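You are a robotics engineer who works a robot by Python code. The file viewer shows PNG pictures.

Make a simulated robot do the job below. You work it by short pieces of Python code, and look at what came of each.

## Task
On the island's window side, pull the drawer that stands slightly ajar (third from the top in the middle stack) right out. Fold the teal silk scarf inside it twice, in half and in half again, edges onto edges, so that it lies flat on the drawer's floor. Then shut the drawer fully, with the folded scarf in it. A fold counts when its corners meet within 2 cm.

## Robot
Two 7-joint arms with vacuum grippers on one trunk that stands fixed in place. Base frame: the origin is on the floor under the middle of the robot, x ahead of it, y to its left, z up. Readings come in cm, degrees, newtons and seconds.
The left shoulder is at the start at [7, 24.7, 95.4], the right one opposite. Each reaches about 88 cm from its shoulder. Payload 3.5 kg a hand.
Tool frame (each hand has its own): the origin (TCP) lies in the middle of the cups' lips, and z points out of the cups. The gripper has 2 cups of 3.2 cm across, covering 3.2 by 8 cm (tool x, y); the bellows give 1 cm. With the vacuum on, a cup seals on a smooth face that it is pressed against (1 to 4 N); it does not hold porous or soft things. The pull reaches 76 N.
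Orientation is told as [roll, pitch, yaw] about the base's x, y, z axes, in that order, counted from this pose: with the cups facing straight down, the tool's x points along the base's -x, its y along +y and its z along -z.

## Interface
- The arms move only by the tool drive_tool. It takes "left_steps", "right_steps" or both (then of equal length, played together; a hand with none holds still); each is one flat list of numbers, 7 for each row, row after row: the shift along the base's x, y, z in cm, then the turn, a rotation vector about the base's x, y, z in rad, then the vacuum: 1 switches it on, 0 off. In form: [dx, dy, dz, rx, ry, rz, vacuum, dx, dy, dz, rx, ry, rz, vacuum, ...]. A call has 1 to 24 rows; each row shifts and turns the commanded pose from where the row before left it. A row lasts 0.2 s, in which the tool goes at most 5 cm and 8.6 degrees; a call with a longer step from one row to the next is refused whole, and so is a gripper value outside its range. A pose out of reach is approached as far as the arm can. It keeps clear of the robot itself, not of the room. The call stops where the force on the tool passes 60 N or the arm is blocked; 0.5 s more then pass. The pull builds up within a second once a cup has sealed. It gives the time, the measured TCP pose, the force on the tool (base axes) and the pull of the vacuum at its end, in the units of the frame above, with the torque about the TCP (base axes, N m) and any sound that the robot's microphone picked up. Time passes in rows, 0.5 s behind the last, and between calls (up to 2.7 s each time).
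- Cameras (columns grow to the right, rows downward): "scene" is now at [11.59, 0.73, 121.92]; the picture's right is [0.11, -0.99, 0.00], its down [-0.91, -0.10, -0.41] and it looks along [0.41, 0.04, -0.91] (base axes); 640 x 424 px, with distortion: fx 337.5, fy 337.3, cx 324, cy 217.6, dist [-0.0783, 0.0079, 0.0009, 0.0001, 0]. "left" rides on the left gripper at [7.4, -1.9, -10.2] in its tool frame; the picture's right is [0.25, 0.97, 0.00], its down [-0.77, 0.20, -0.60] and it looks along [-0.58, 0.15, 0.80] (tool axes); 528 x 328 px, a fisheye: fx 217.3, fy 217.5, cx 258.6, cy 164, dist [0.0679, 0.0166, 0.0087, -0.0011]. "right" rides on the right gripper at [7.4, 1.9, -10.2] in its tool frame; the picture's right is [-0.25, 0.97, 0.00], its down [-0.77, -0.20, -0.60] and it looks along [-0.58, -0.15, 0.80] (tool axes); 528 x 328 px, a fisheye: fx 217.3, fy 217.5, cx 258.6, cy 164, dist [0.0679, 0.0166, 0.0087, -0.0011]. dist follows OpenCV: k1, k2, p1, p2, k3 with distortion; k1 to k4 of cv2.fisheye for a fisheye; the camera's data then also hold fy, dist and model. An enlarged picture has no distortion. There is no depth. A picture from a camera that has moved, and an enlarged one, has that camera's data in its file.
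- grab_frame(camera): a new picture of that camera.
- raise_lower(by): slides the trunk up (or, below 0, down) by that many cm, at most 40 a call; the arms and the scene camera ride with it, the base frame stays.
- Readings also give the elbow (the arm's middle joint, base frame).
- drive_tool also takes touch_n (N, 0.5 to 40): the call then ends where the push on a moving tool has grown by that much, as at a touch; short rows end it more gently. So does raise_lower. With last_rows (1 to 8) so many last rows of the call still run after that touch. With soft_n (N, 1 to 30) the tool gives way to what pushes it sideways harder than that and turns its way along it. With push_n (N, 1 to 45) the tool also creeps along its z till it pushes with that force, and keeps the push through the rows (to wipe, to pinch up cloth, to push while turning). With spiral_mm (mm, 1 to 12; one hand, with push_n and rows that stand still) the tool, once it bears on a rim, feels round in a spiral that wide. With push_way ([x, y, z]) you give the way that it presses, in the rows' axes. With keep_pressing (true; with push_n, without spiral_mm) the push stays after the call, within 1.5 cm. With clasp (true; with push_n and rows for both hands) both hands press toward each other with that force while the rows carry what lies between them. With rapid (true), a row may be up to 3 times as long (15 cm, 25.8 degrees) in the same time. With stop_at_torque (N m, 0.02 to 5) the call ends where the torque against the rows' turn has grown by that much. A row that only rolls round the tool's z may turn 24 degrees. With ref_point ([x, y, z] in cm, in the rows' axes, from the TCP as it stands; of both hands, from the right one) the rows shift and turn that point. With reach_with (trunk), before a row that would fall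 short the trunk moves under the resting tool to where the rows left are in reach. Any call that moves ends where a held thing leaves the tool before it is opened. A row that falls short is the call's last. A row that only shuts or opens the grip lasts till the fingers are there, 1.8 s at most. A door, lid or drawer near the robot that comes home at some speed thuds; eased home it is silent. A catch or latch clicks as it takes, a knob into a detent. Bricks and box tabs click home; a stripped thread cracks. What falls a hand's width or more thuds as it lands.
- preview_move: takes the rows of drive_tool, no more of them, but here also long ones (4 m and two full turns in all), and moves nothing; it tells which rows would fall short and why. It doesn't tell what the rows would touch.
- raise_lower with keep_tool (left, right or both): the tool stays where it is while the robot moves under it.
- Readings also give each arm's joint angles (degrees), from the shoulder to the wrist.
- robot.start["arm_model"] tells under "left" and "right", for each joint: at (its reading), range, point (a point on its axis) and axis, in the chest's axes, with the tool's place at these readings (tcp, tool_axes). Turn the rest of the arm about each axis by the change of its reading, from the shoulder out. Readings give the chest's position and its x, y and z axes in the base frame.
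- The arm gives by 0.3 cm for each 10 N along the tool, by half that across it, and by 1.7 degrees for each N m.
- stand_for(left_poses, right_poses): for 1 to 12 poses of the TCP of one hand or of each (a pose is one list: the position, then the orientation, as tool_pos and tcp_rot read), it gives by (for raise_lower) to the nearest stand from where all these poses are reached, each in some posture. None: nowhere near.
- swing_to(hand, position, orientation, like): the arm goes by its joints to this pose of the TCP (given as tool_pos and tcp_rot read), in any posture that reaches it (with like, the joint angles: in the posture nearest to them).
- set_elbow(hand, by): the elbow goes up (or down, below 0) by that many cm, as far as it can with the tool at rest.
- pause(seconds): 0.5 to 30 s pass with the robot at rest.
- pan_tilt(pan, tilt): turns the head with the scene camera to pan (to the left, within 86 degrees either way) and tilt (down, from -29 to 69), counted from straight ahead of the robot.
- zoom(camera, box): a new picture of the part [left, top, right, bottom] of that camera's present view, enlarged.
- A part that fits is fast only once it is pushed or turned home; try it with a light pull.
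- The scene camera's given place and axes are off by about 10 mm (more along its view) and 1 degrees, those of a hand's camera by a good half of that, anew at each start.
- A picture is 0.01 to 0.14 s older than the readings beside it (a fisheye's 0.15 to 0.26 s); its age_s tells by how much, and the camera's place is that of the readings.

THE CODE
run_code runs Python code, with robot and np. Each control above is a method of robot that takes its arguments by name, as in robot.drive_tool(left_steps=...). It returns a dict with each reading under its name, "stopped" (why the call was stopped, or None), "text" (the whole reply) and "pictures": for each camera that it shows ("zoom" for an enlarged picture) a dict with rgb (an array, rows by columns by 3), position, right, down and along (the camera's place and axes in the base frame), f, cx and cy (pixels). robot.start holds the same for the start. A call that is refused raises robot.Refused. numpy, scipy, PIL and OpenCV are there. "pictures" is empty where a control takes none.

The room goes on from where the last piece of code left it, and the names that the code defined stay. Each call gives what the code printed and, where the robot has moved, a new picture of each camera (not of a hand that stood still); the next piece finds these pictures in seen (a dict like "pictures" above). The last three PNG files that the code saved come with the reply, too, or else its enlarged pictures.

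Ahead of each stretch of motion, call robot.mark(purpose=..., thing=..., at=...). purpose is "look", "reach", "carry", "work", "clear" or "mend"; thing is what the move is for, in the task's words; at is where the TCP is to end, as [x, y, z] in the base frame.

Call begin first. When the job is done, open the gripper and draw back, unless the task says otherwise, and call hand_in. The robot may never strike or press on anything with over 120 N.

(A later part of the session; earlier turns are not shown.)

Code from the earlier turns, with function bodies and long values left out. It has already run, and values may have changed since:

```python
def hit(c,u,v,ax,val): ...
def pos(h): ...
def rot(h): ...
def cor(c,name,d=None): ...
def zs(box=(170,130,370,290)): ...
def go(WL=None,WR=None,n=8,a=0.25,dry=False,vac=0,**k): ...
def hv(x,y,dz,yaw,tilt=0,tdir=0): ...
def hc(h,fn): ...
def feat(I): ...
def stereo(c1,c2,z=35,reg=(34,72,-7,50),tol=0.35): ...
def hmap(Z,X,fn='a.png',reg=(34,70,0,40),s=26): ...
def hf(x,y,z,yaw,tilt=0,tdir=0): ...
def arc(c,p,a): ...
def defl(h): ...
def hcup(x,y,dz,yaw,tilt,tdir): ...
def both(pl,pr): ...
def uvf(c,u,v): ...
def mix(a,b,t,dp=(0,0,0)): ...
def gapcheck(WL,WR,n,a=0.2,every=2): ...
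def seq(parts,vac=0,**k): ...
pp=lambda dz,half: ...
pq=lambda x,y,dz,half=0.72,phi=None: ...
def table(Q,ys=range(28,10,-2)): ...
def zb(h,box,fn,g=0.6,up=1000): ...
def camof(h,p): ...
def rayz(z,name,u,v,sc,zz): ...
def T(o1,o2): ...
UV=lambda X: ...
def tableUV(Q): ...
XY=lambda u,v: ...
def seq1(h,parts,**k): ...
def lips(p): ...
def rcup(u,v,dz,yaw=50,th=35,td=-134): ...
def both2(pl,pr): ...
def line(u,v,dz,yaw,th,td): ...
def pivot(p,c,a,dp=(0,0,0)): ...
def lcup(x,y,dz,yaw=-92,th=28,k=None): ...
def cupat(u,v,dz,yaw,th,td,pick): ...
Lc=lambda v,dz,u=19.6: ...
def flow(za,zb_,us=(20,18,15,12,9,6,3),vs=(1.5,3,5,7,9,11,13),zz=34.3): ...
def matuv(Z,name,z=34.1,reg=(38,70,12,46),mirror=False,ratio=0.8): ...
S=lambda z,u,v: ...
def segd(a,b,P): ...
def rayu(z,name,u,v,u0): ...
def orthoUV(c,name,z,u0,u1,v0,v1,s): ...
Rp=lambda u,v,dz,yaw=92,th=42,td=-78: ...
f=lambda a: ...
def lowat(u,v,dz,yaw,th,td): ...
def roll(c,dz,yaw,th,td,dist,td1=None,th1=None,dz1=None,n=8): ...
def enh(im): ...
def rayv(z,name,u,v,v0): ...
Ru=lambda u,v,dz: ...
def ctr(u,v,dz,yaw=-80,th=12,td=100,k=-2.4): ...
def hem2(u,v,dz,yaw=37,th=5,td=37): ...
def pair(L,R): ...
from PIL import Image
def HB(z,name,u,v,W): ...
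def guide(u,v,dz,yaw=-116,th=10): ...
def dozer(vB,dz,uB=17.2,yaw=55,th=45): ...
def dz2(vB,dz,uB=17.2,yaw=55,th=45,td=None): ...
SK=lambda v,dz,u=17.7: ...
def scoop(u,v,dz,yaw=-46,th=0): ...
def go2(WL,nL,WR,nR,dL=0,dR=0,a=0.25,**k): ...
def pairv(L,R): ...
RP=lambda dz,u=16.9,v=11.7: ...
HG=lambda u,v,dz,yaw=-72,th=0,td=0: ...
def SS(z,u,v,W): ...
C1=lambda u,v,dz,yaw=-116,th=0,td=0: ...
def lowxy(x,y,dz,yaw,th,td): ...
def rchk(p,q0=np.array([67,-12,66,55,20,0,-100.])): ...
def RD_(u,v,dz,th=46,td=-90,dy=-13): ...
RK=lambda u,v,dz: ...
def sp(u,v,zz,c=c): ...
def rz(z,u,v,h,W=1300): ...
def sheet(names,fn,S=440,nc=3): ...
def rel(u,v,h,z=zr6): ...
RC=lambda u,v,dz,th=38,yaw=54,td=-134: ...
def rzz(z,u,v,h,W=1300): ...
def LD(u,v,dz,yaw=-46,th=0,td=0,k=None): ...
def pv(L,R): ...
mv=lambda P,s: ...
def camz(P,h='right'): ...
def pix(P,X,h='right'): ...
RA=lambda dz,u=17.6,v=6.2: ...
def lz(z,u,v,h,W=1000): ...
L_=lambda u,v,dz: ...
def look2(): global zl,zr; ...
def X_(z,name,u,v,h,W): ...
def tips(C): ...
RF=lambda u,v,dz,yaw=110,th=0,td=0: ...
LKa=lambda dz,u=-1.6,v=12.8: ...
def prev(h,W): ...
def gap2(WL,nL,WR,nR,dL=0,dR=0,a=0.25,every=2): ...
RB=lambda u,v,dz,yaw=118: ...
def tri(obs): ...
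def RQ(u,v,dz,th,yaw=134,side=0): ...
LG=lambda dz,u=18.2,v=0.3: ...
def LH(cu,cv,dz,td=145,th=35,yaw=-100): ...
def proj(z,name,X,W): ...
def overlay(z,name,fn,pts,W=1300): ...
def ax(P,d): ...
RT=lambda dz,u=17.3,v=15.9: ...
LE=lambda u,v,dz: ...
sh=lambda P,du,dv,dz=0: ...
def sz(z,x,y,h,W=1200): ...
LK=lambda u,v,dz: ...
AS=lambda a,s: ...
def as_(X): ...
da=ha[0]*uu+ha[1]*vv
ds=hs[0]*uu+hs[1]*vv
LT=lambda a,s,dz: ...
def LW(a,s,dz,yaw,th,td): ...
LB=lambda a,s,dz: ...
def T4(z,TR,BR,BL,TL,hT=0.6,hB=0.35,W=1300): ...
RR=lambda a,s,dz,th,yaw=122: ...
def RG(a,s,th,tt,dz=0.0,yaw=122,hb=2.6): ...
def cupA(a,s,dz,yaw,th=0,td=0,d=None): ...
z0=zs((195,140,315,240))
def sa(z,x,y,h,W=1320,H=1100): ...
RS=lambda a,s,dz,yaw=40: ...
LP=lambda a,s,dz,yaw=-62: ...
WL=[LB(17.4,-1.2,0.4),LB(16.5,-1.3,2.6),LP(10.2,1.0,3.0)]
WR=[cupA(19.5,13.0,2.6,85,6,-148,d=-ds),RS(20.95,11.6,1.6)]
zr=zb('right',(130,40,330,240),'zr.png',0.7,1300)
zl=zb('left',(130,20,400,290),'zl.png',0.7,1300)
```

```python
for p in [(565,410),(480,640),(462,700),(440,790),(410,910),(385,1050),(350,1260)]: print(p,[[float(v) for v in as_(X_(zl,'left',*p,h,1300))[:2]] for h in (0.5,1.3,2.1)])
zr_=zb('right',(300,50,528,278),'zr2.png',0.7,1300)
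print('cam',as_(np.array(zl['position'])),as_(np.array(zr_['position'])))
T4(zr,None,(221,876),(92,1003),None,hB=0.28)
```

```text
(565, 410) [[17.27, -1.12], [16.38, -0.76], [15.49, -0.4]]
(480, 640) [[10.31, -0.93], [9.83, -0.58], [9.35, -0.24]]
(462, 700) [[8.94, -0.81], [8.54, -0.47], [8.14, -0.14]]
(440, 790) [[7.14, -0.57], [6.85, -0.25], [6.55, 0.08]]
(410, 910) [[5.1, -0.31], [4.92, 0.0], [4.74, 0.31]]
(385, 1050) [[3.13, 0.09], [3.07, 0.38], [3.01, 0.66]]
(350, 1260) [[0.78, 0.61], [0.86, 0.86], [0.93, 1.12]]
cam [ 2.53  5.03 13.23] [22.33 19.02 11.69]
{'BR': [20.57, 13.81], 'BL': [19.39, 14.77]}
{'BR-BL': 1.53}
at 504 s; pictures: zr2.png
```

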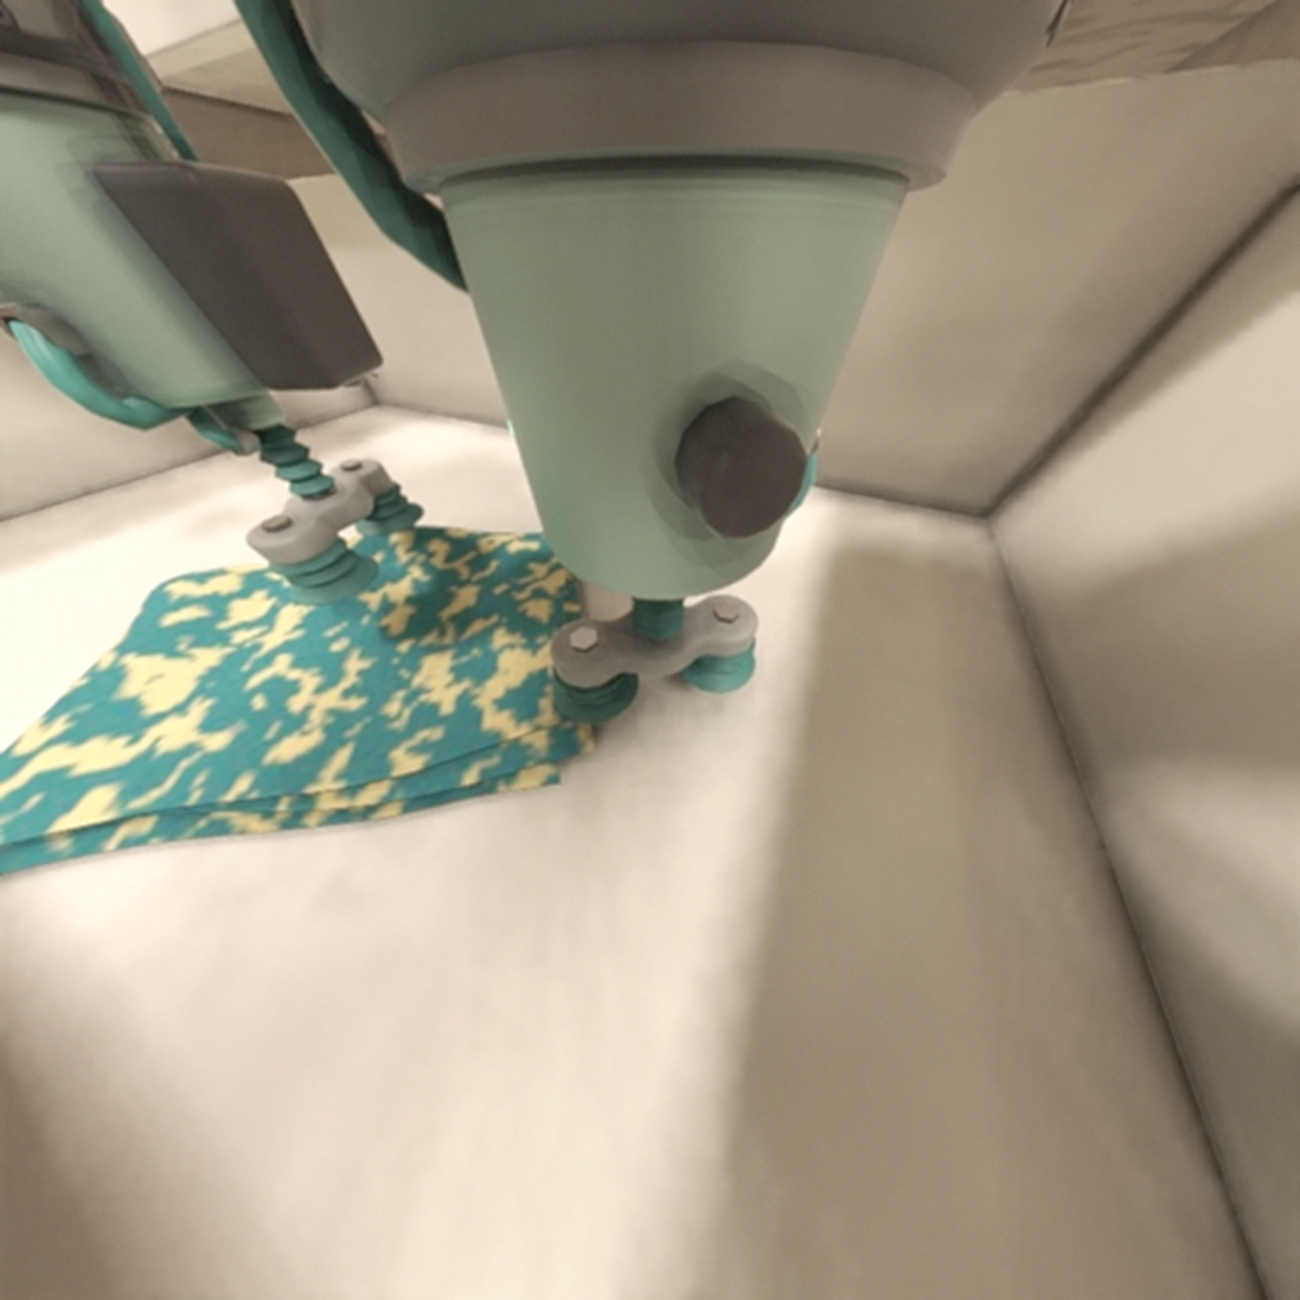

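```python
PL=LP(10.2,1.0,0.3)
robot.mark(purpose='work',thing='teal silk scarf',at=list(np.round(PL[0],1)))
r=go(WL=PL,n=8)
zr=zb('right',(270,40,470,240),'zr.png',0.7,1300)
zl=zb('left',(130,20,400,290),'zl.png',0.7,1300)
z0=zs((190,135,330,228))
Image.fromarray(z0['rgb']).resize((1280,int(1280*z0['rgb'].shape[0]/z0['rgb'].shape[1])),Image.LANCZOS).save('zs.png')
```

```text
t 505.8 stopped None chest [0.06, -0.04, 80.32] []
  left [52.09, 23.71, 33.56] [-0.2, 0.0, -62.0] F [0.7, 1.5, 0.6] T [-0.02, -0.01, -0.02] pull 0.0 q [83.4, 29.9, 59.1, 85.5, 55.7, 3.0, -95.8] el [38.68, 40.08, 74.98]
at 506 s; pictures: scene, left, zr.png, zl.png, zs.png
```

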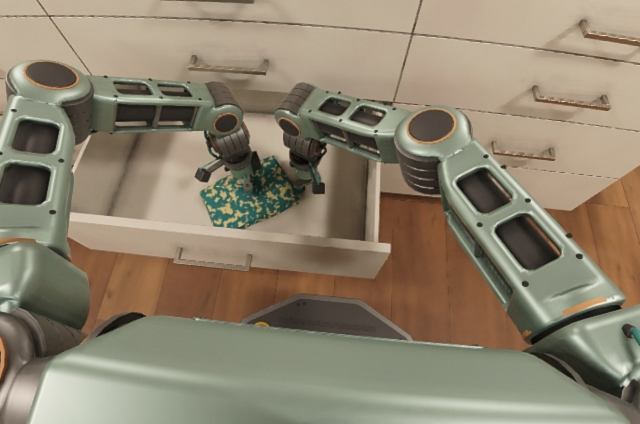

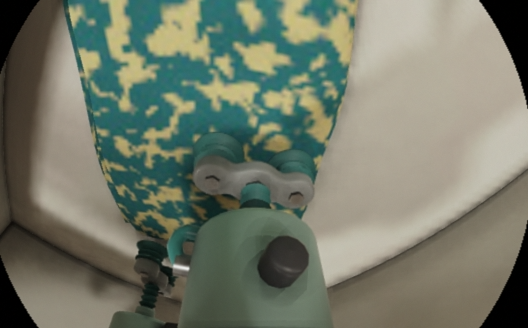

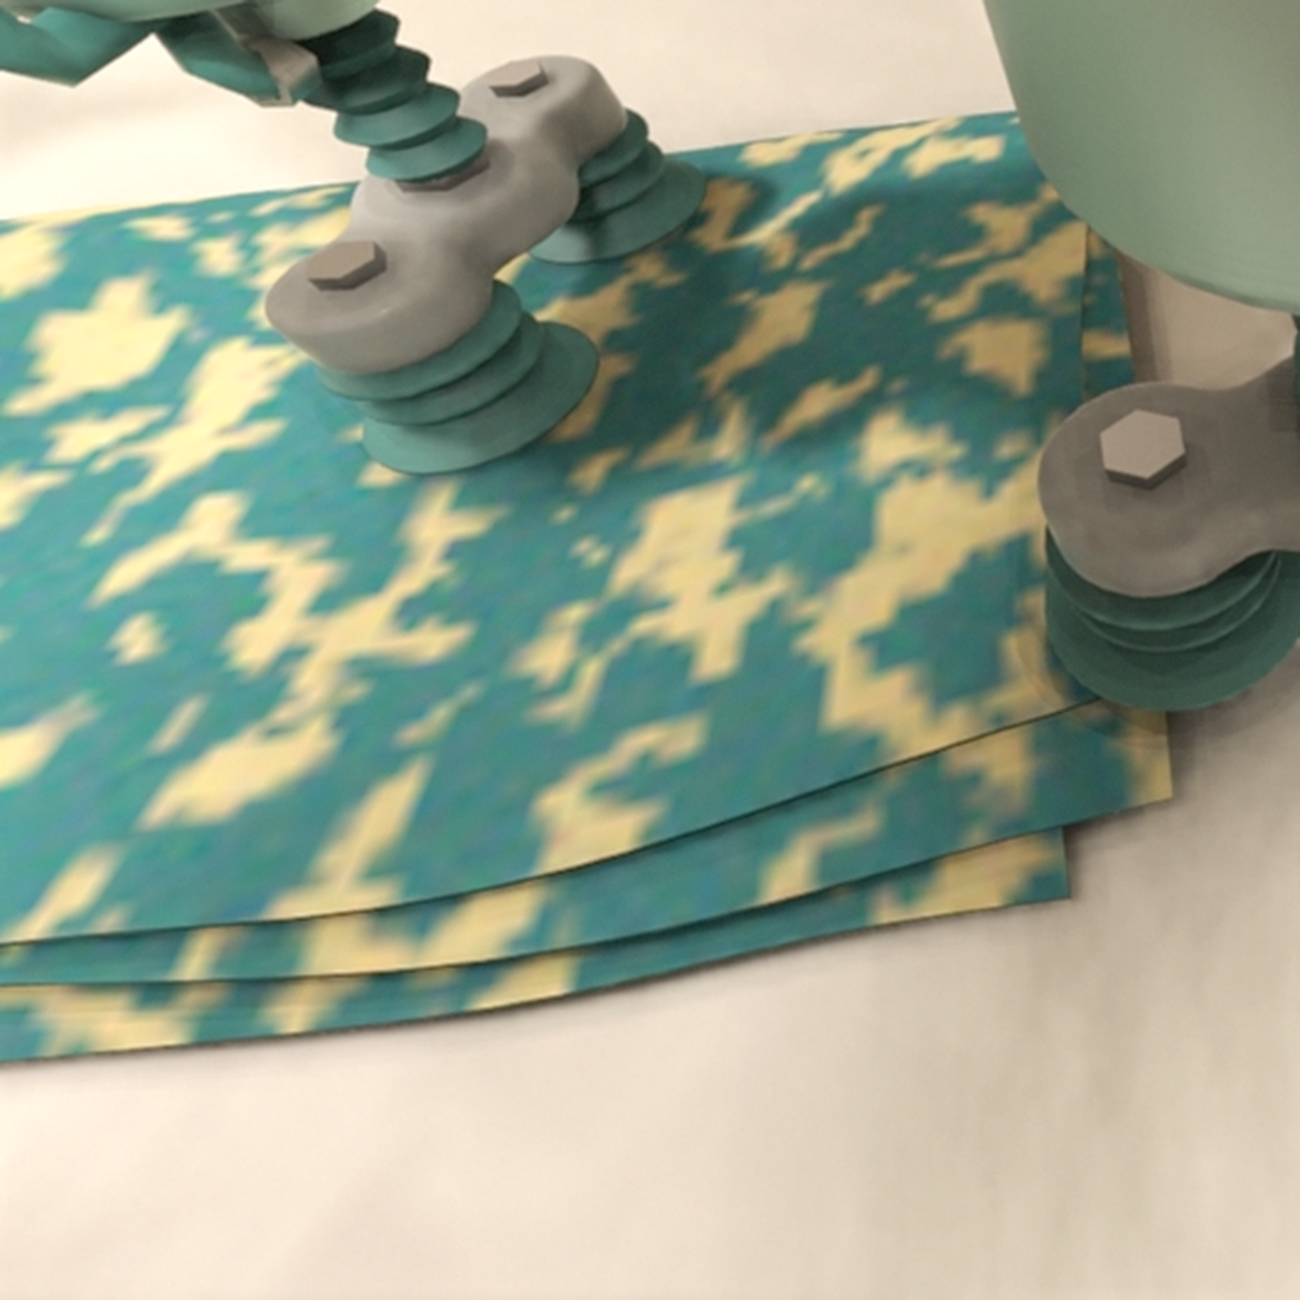

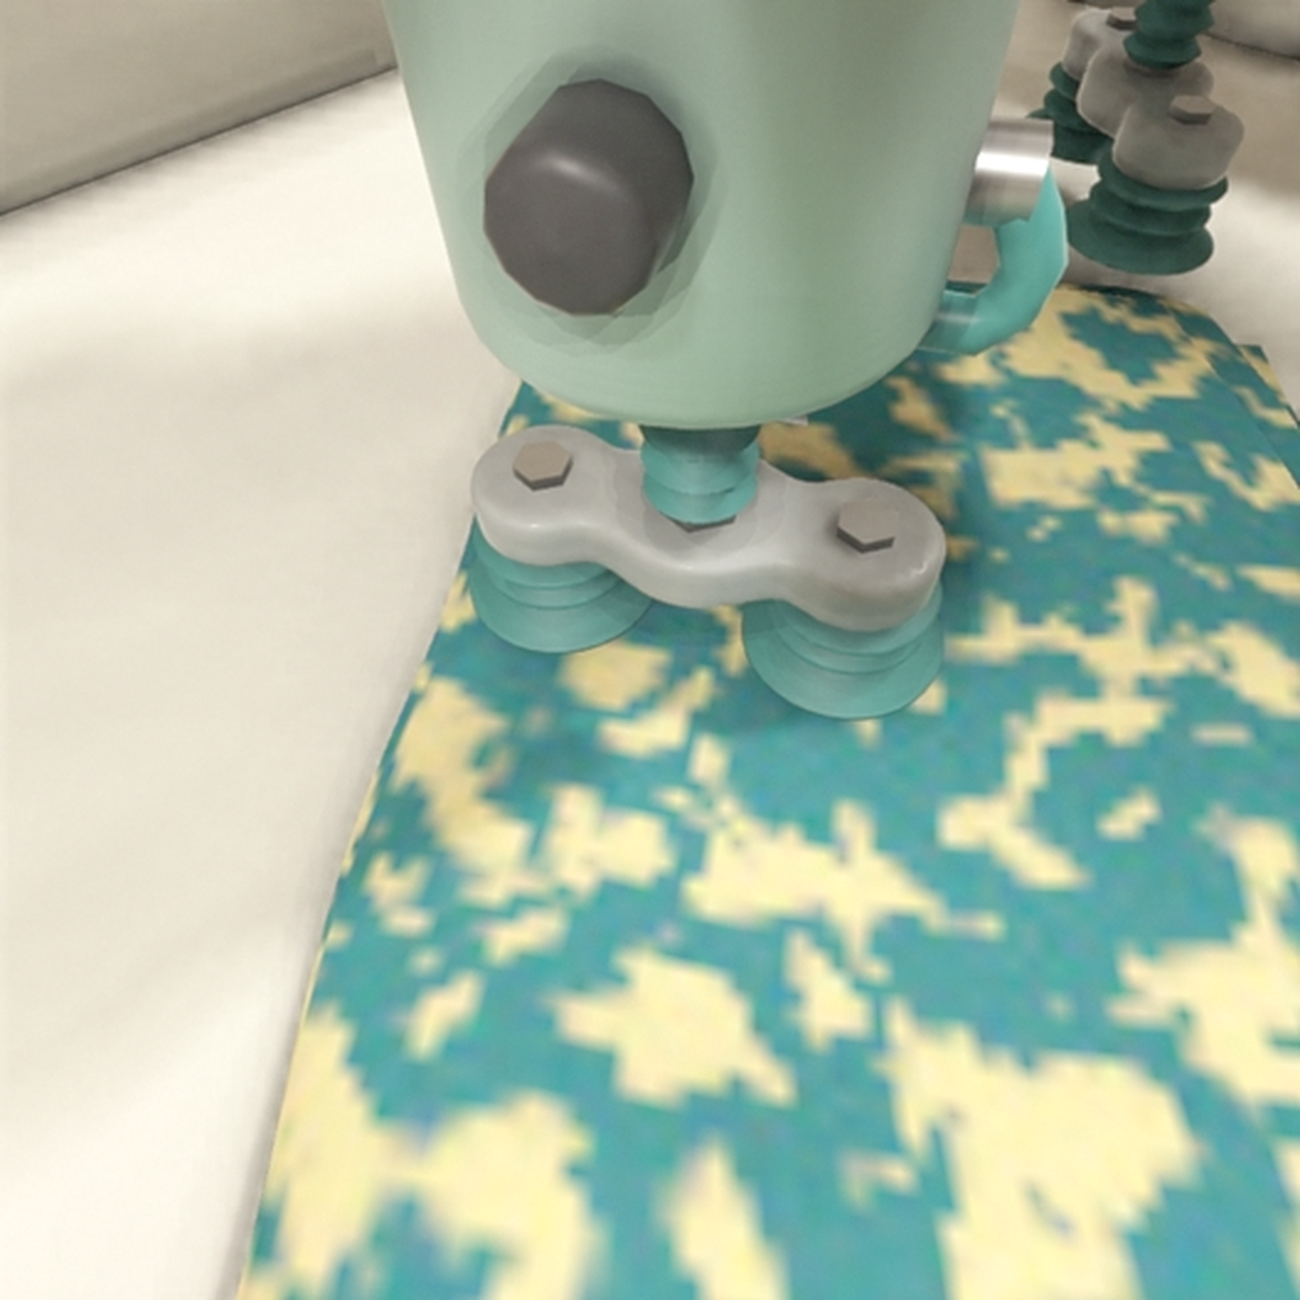

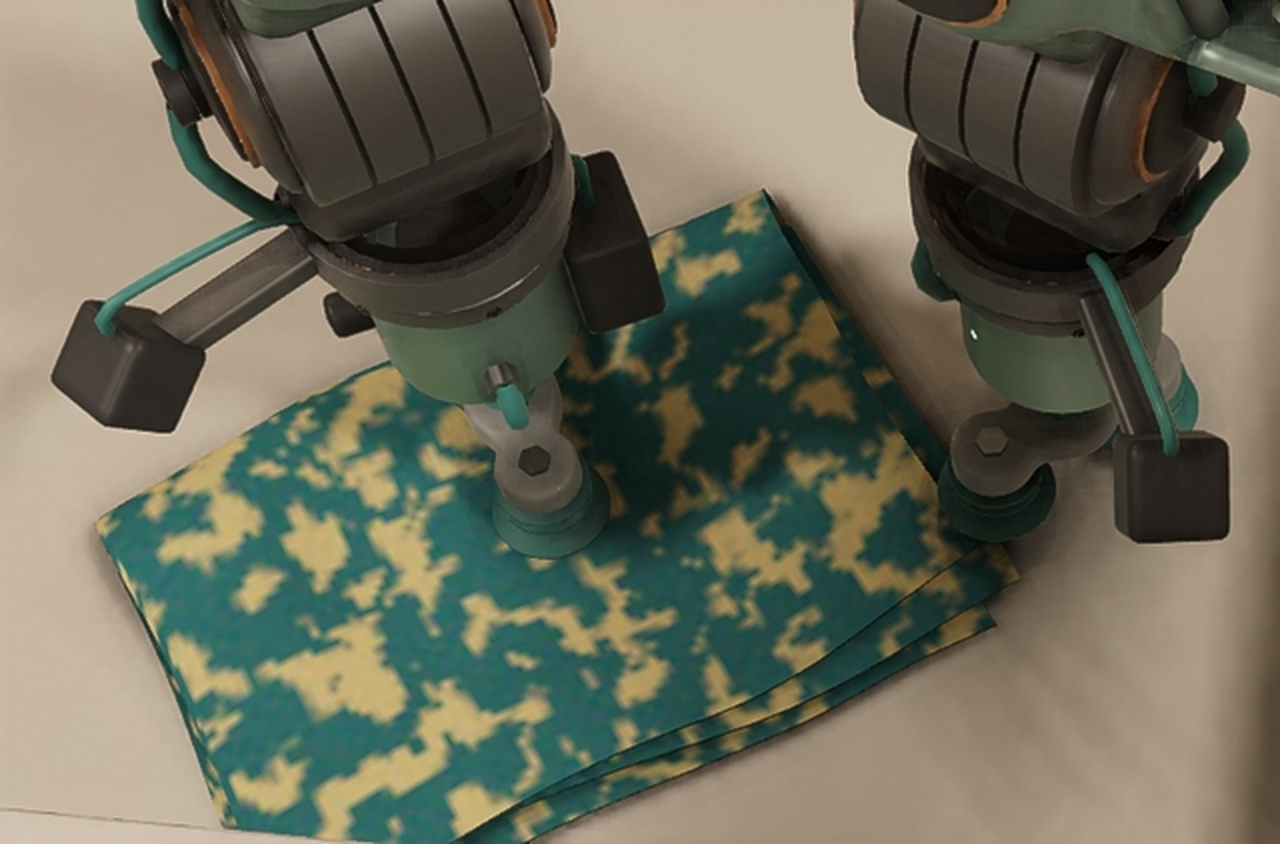

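```python
S=lambda x,y,h: sa(z0,x,y,h,1280,844)
print('G',S(765,189,0.5),'F',S(94,524,0.6),'crest',[S(*p,0.6) for p in [(200,462),(300,400),(380,364),(660,232),(715,208)]])
print('BR',S(1019,577,0.28),'BL',S(997,626,0.12))
print('TRhem',[S(*p,0.45) for p in [(460,838),(560,785),(660,735),(760,692),(850,640),(960,555)]])
print('TRside',[S(*p,0.5) for p in [(790,240),(850,345),(935,470)]],'BRside',[S(*p,0.3) for p in [(800,240),(880,365),(945,455)]])
T4(zr,None,(1171,798),(1071,897),None,hB=0.28)
print('TRhem',[list(map(float,as_(X_(zr,'right',*p,0.45,1300))[:2])) for p in [(1090,703),(900,765),(700,830),(500,882),(250,923),(10,943)]])
print('crest',[list(map(float,as_(X_(zl,'left',*p,0.6,1300))[:2])) for p in [(520,385),(470,540),(420,675),(375,780),(320,940),(270,1170)]])
```

```text
G [19.19, -1.0] F [-1.88, 1.04] crest [[1.39, 0.47], [4.57, -0.19], [7.01, -0.31], [15.85, -0.91], [17.61, -0.97]]
BR [20.49, 13.77] BL [19.33, 14.8]
TRhem [[3.82, 14.32], [6.77, 14.06], [9.73, 13.89], [12.66, 13.91], [15.49, 13.56], [19.29, 12.51]]
TRside [[19.15, 0.95], [19.28, 4.97], [19.77, 9.77]] BRside [[19.44, 0.94], [19.81, 5.84], [20.26, 9.35]]
{'BR': [20.55, 13.81], 'BL': [19.4, 14.75]}
{'BR-BL': 1.5}
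TRhem [[19.58, 12.56], [17.35, 13.09], [15.19, 13.6], [13.12, 13.93], [10.56, 14.06], [8.07, 13.97]]
crest [[14.77, -0.82], [10.56, -0.43], [7.77, -0.27], [6.0, -0.25], [3.81, -0.06], [1.46, 0.46]]
at 506 s; pictures: none, as the robot has not moved
```

```python
print('BL',[list(map(float,as_(X_(zr,'right',*p,0.12,1300))[:2])) for p in [(900,920),(700,960),(500,1008),(250,1040),(10,1061)]])
print('BR',[list(map(float,as_(X_(zr,'right',*p,0.3,1300))[:2])) for p in [(900,868),(700,925),(500,963),(250,981),(10,985)]])
LS=lambda a,s,dz,yaw=-148: cupA(a,s,dz,yaw)
WL=[LP(10.2,1.0,2.2),cupA(8.5,9.5,3.0,-105),LS(8.5,16.5,1.2)]
WR=[RS(21.45,14.4,1.0,35)]
gap2(WL,16,WR,6,0,6,2)
robot.mark(purpose='reach',thing='teal silk scarf',at=list(np.round(WL[-1][0],1)))
r=go2(WL,16,WR,6,0,6)
zr=zb('right',(260,60,460,260),'zr.png',0.7,1300)
zl=zb('left',(150,70,370,290),'zl.png',0.7,1300)
z0=zs((190,135,330,228))
Image.fromarray(z0['rgb']).resize((1280,844),Image.LANCZOS).save('zs.png')
```

```text
BL [[17.51, 14.77], [15.39, 14.93], [13.39, 15.16], [10.88, 15.17], [8.48, 15.08]]
BR [[17.49, 14.25], [15.4, 14.61], [13.35, 14.75], [10.74, 14.62], [8.18, 14.36]]
2 [52.4 23.8 35.3] [52.9  8.3 35. ] gap 5.7 (6.1, 'h2', 13) (9.0, 'cab', 17) lip 2.0 1.7 err 0.0 0.0
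4 [52.3 23.6 35.9] [52.9  8.3 35. ] gap 5.6 (6.3, 'h2', 13) (9.0, 'cab', 17) lip 2.6 1.7 err 0.0 0.0
6 [51.2 22.9 36.3] [52.9  8.3 35. ] gap 5.2 (7.3, 'h2', 13) (9.0, 'cab', 17) lip 3.0 1.7 err 0.0 0.0
8 [49.  21.3 36.4] [52.4  7.8 34.9] gap 4.8 (9.4, 'h2', 13) (8.4, 'front', 9) lip 3.1 1.6 err 0.0 0.0
10 [46.4 19.4 36. ] [51.1  6.7 34.5] gap 4.6 (7.9, 'front', 11) (7.0, 'front', 9) lip 2.7 1.2 err 0.0 0.0
12 [44.  17.6 35.4] [50.6  6.2 34.4] gap 4.1 (4.8, 'front', 11) (6.4, 'front', 9) lip 2.1 1.1 err 0.0 0.0
14 [42.4 16.4 34.8] [50.6  6.2 34.4] gap 3.7 (2.8, 'front', 11) (6.4, 'front', 9) lip 1.5 1.1 err 0.0 0.0
16 [41.8 16.  34.6] [50.6  6.2 34.4] gap 3.6 (2.2, 'front', 11) (6.4, 'front', 9) lip 1.3 1.1 err 0.0 0.0
every row is in reach
Traceback (most recent call last):
  File "code465", line 8, in <module>
    r=go2(WL,16,WR,6,0,6)
  File "code258", line 6, in go2
    r=drive(left_steps=rl,right_steps=rr,**k)
  File "code5", line 33, in drive
    r=upd(robot.drive_tool(**k)); show(r,[h for h in ('left','right') if h+'_steps' in k]); return r
          ~~~~~~~~~~~~~~~~^^^^^
Refused: row 6 steps farther than a row can; nothing moved
at 506 s; pictures: scene
```

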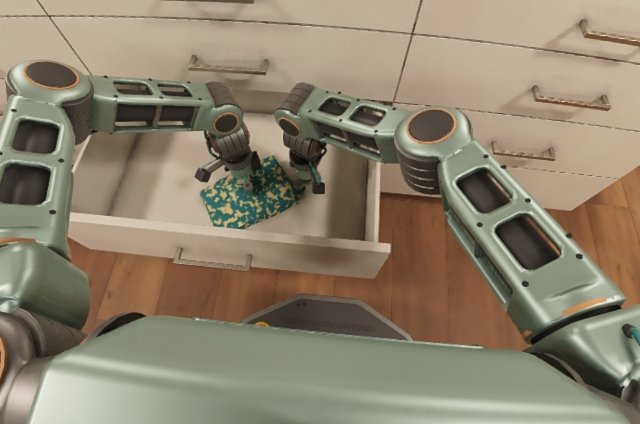

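```python
r=go2(WL,19,WR,6,0,7)
zr=zb('right',(260,60,460,260),'zr.png',0.7,1300)
zl=zb('left',(150,70,370,290),'zl.png',0.7,1300)
z0=zs((190,135,330,228))
Image.fromarray(z0['rgb']).resize((1280,844),Image.LANCZOS).save('zs.png')
```

```text
t 510.1 stopped None chest [0.07, 0.14, 80.25] []
  left [41.66, 15.89, 34.5] [0.0, -0.1, -148.1] F [-0.5, -0.1, -1.0] T [0.02, 0.01, -0.02] pull 0.0 q [89.0, 21.6, 48.9, 107.6, 50.1, 12.3, -156.3] el [41.07, 35.52, 77.78]
  right [50.47, 6.15, 34.13] [0.0, -0.4, 34.9] F [0.1, 0.2, -0.2] T [-0.02, 0.03, -0.01] pull 0.0 q [75.0, -9.8, 71.6, 58.0, 68.6, 4.6, -55.6] el [40.28, -15.67, 70.35]
at 510 s; pictures: scene, right, left, zr.png, zl.png, zs.png
```

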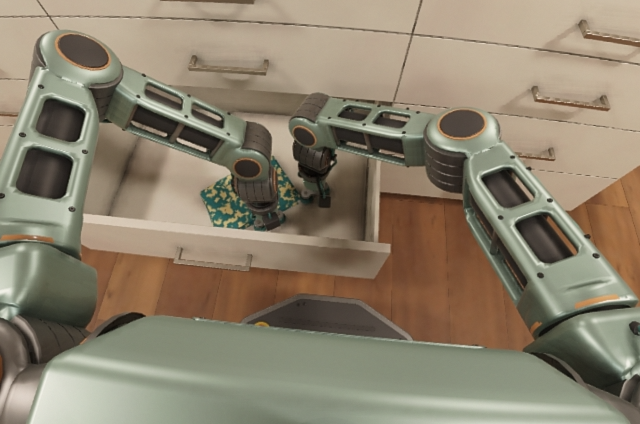

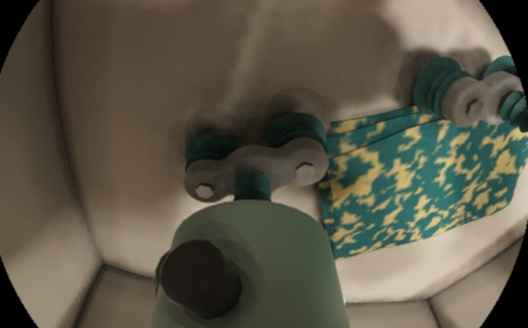

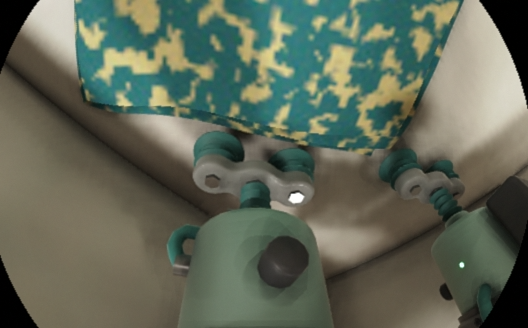

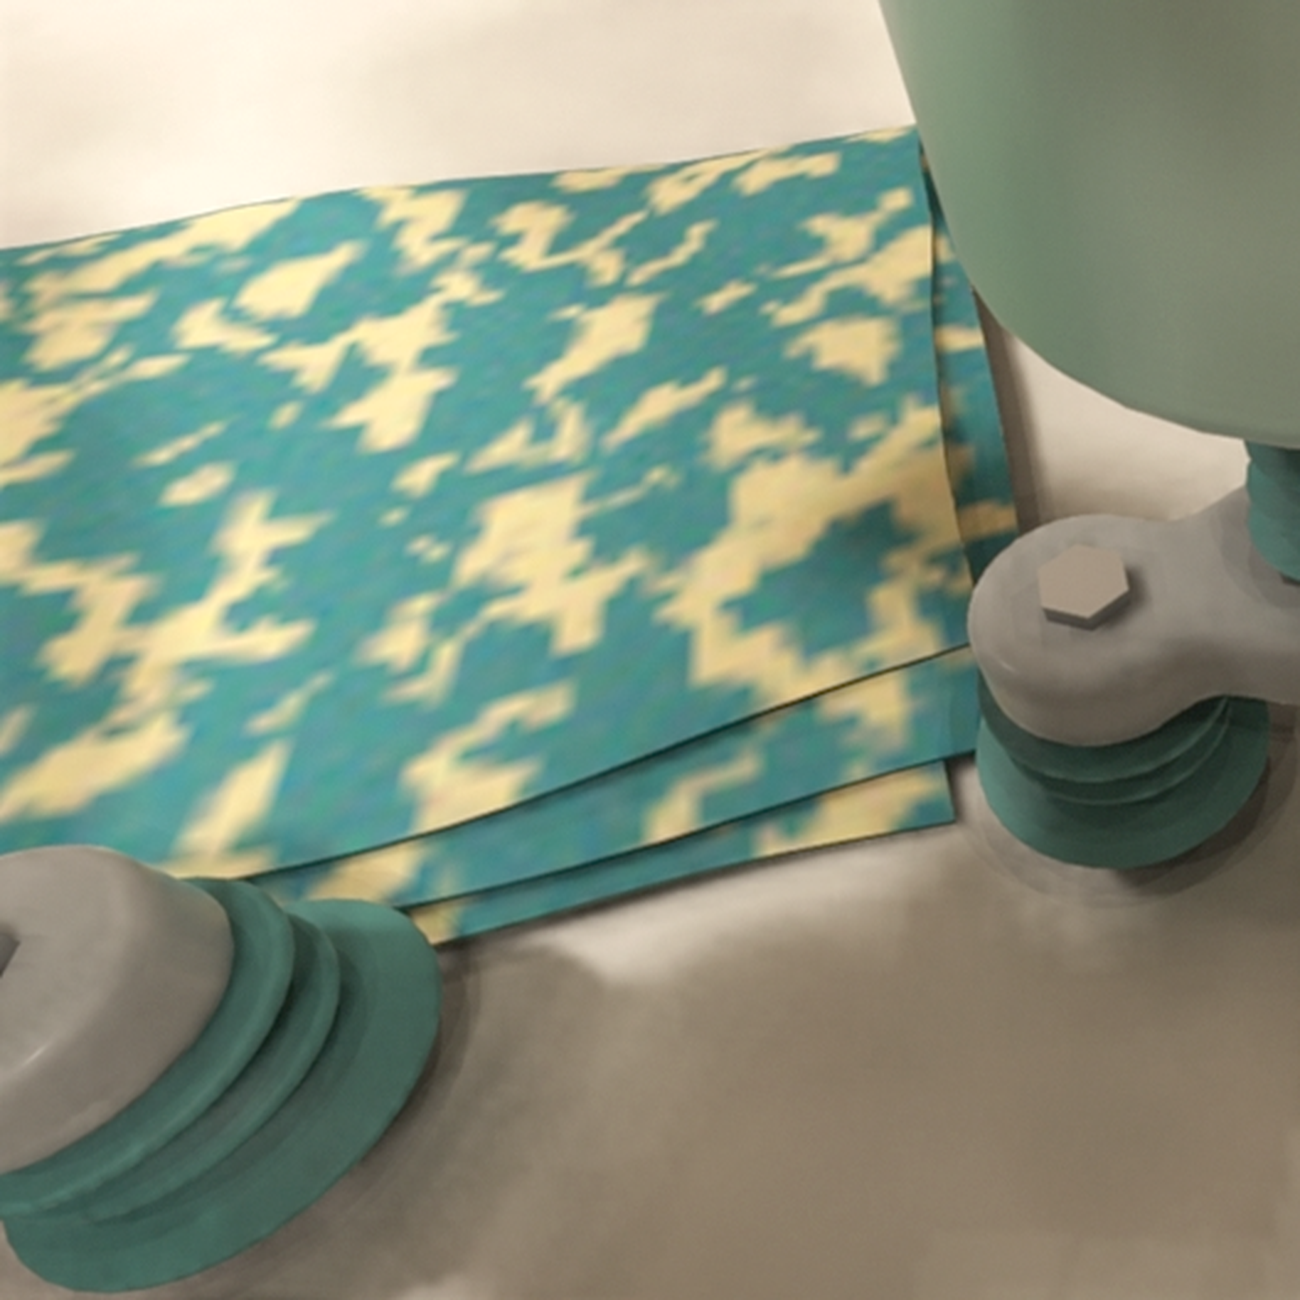

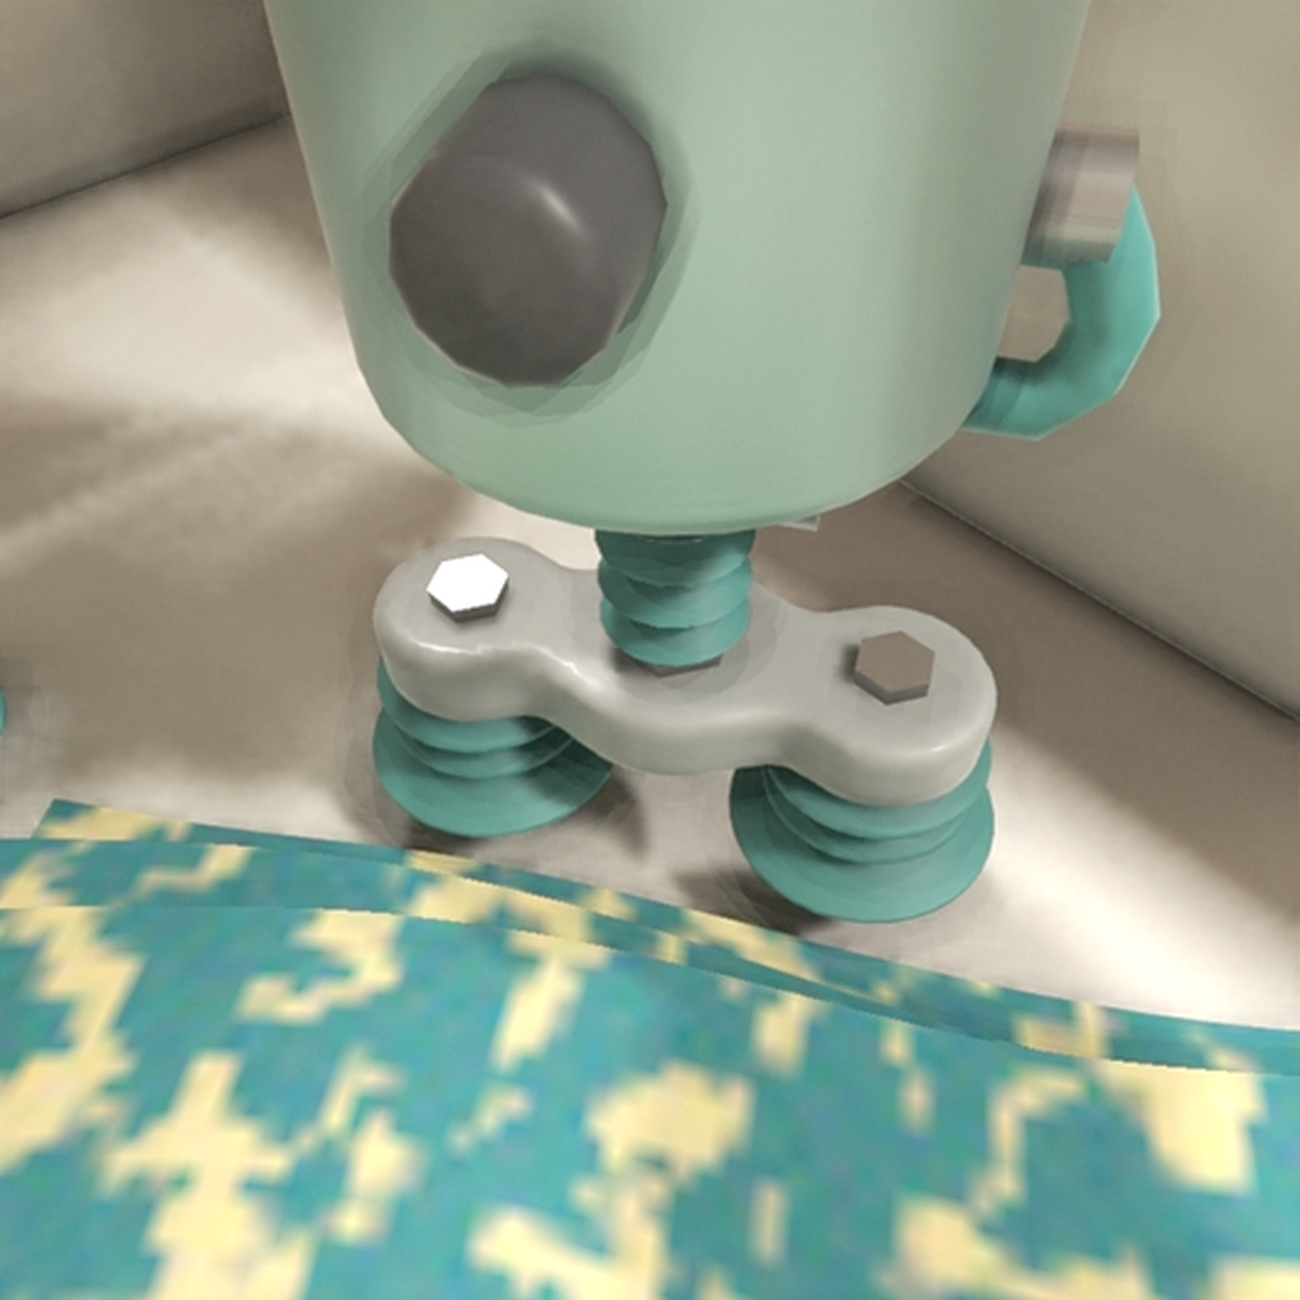

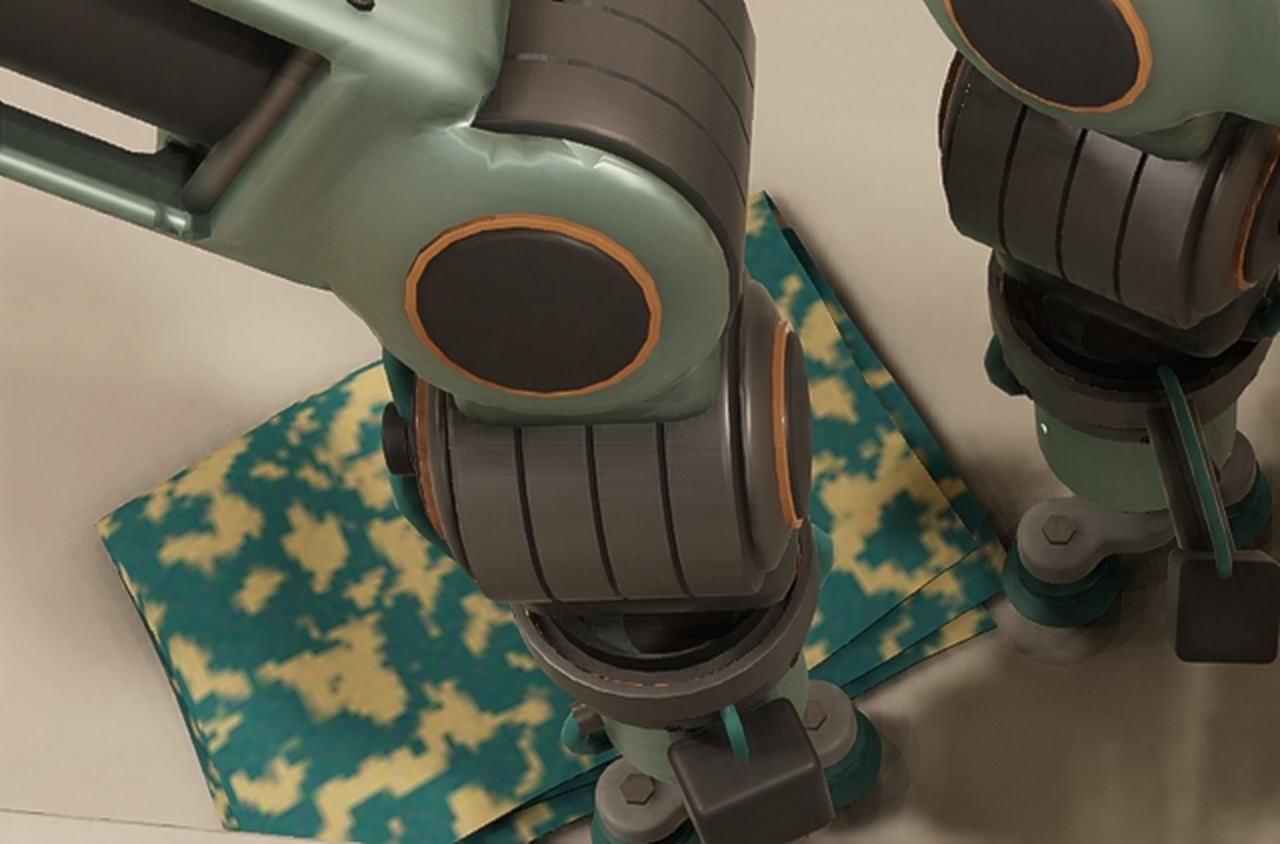

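```python
A2=lambda z,nm,p,h,W=1300: [float(v) for v in as_(X_(z,nm,*p,h,W))[:2]]
print('BL',[A2(zl,'left',p,0.15) for p in [(52,800),(250,830),(420,851),(500,868),(620,893),(760,925),(900,968),(1050,1003)]])
print('BR',[A2(zl,'left',p,0.3) for p in [(250,845),(420,868),(500,886),(620,920),(760,962),(900,1010)]])
hl=pos('left')[2]-33.3
print('rims',hl,[A2(zl,'left',p,hl) for p in [(490,836),(875,921)]],[as_(l) for l in (pos('left')+rot('left').apply([0,2.4,0]),pos('left')-rot('left').apply([0,2.4,0]))])
print('right view BL',[A2(zr,'right',p,0.15) for p in [(955,820),(700,875),(450,940)]],'BR',[A2(zr,'right',p,0.3) for p in [(700,830),(410,907)]],'Lrim',[A2(zr,'right',p,hl) for p in [(350,900),(420,930)]])
```

```text
BL [[19.36, 15.02], [16.5, 15.22], [14.16, 15.46], [13.06, 15.47], [11.45, 15.48], [9.63, 15.46], [7.87, 15.29], [6.1, 15.27]]
BR [[16.3, 14.93], [14.01, 15.14], [12.92, 15.13], [11.32, 15.03], [9.53, 14.89], [7.83, 14.68]]
rims 1.2000000000000028 [[12.98, 15.29], [8.33, 15.26]] [array([13.3 , 16.74,  1.2 ]), array([ 8.5, 16.7,  1.2])]
right view BL [[19.47, 14.69], [16.68, 14.79], [14.15, 15.02]] BR [[16.68, 14.31], [13.73, 14.62]] Lrim [[13.85, 14.94], [14.64, 15.41]]
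at 510 s; pictures: none, as the robot has not moved
```

```python
PL=LS(8.5,16.3,-0.7,-151.5); PR=RS(21.45,14.3,-0.7,35)
robot.mark(purpose='work',thing='teal silk scarf',at=list(np.round(PR[0],1)))
r=go2([LS(8.5,16.3,0.7,-151.5),PL],5,[RS(21.45,14.3,0.5,35),PR],5)
zr0=zb('right',(260,60,460,260),'zr0.png',0.7,1300)
PR1=RS(21.15,15.6,-0.7,35)
r=go(WR=[RS(21.35,15.0,-0.7,35),PR1],n=6)
zr1=zb('right',(260,80,460,280),'zr.png',0.7,1300)
zl=zb('left',(260,0,480,220),'zl.png',0.7,1300)
```

```text
t 511.4 stopped None chest [0.03, 0.12, 80.27] []
  left [41.71, 16.01, 32.61] [-0.1, 0.0, -151.3] F [-1.1, -0.9, 4.7] T [0.03, -0.02, 0.03] pull 0.1 q [87.3, 20.6, 47.2, 105.2, 47.8, 12.8, -160.7] el [40.92, 35.07, 76.59]
  right [50.76, 6.25, 32.88] [0.0, -0.4, 34.9] F [-0.6, -0.5, 2.9] T [0.0, -0.02, 0.03] pull 0.0 q [73.6, -11.1, 70.0, 54.4, 66.9, 3.8, -57.3] el [39.96, -14.77, 69.53]
t 512.7 stopped None chest [0.04, 0.13, 80.25] []
  right [49.41, 5.98, 32.72] [-0.1, -0.4, 34.9] F [1.1, 0.3, 3.8] T [-0.02, 0.0, -0.04] pull 0.0 q [73.6, -9.2, 70.4, 59.6, 67.2, 5.9, -54.5] el [40.26, -16.3, 69.57]
at 513 s; pictures: scene, right, left, zr0.png, zr.png, zl.png
```

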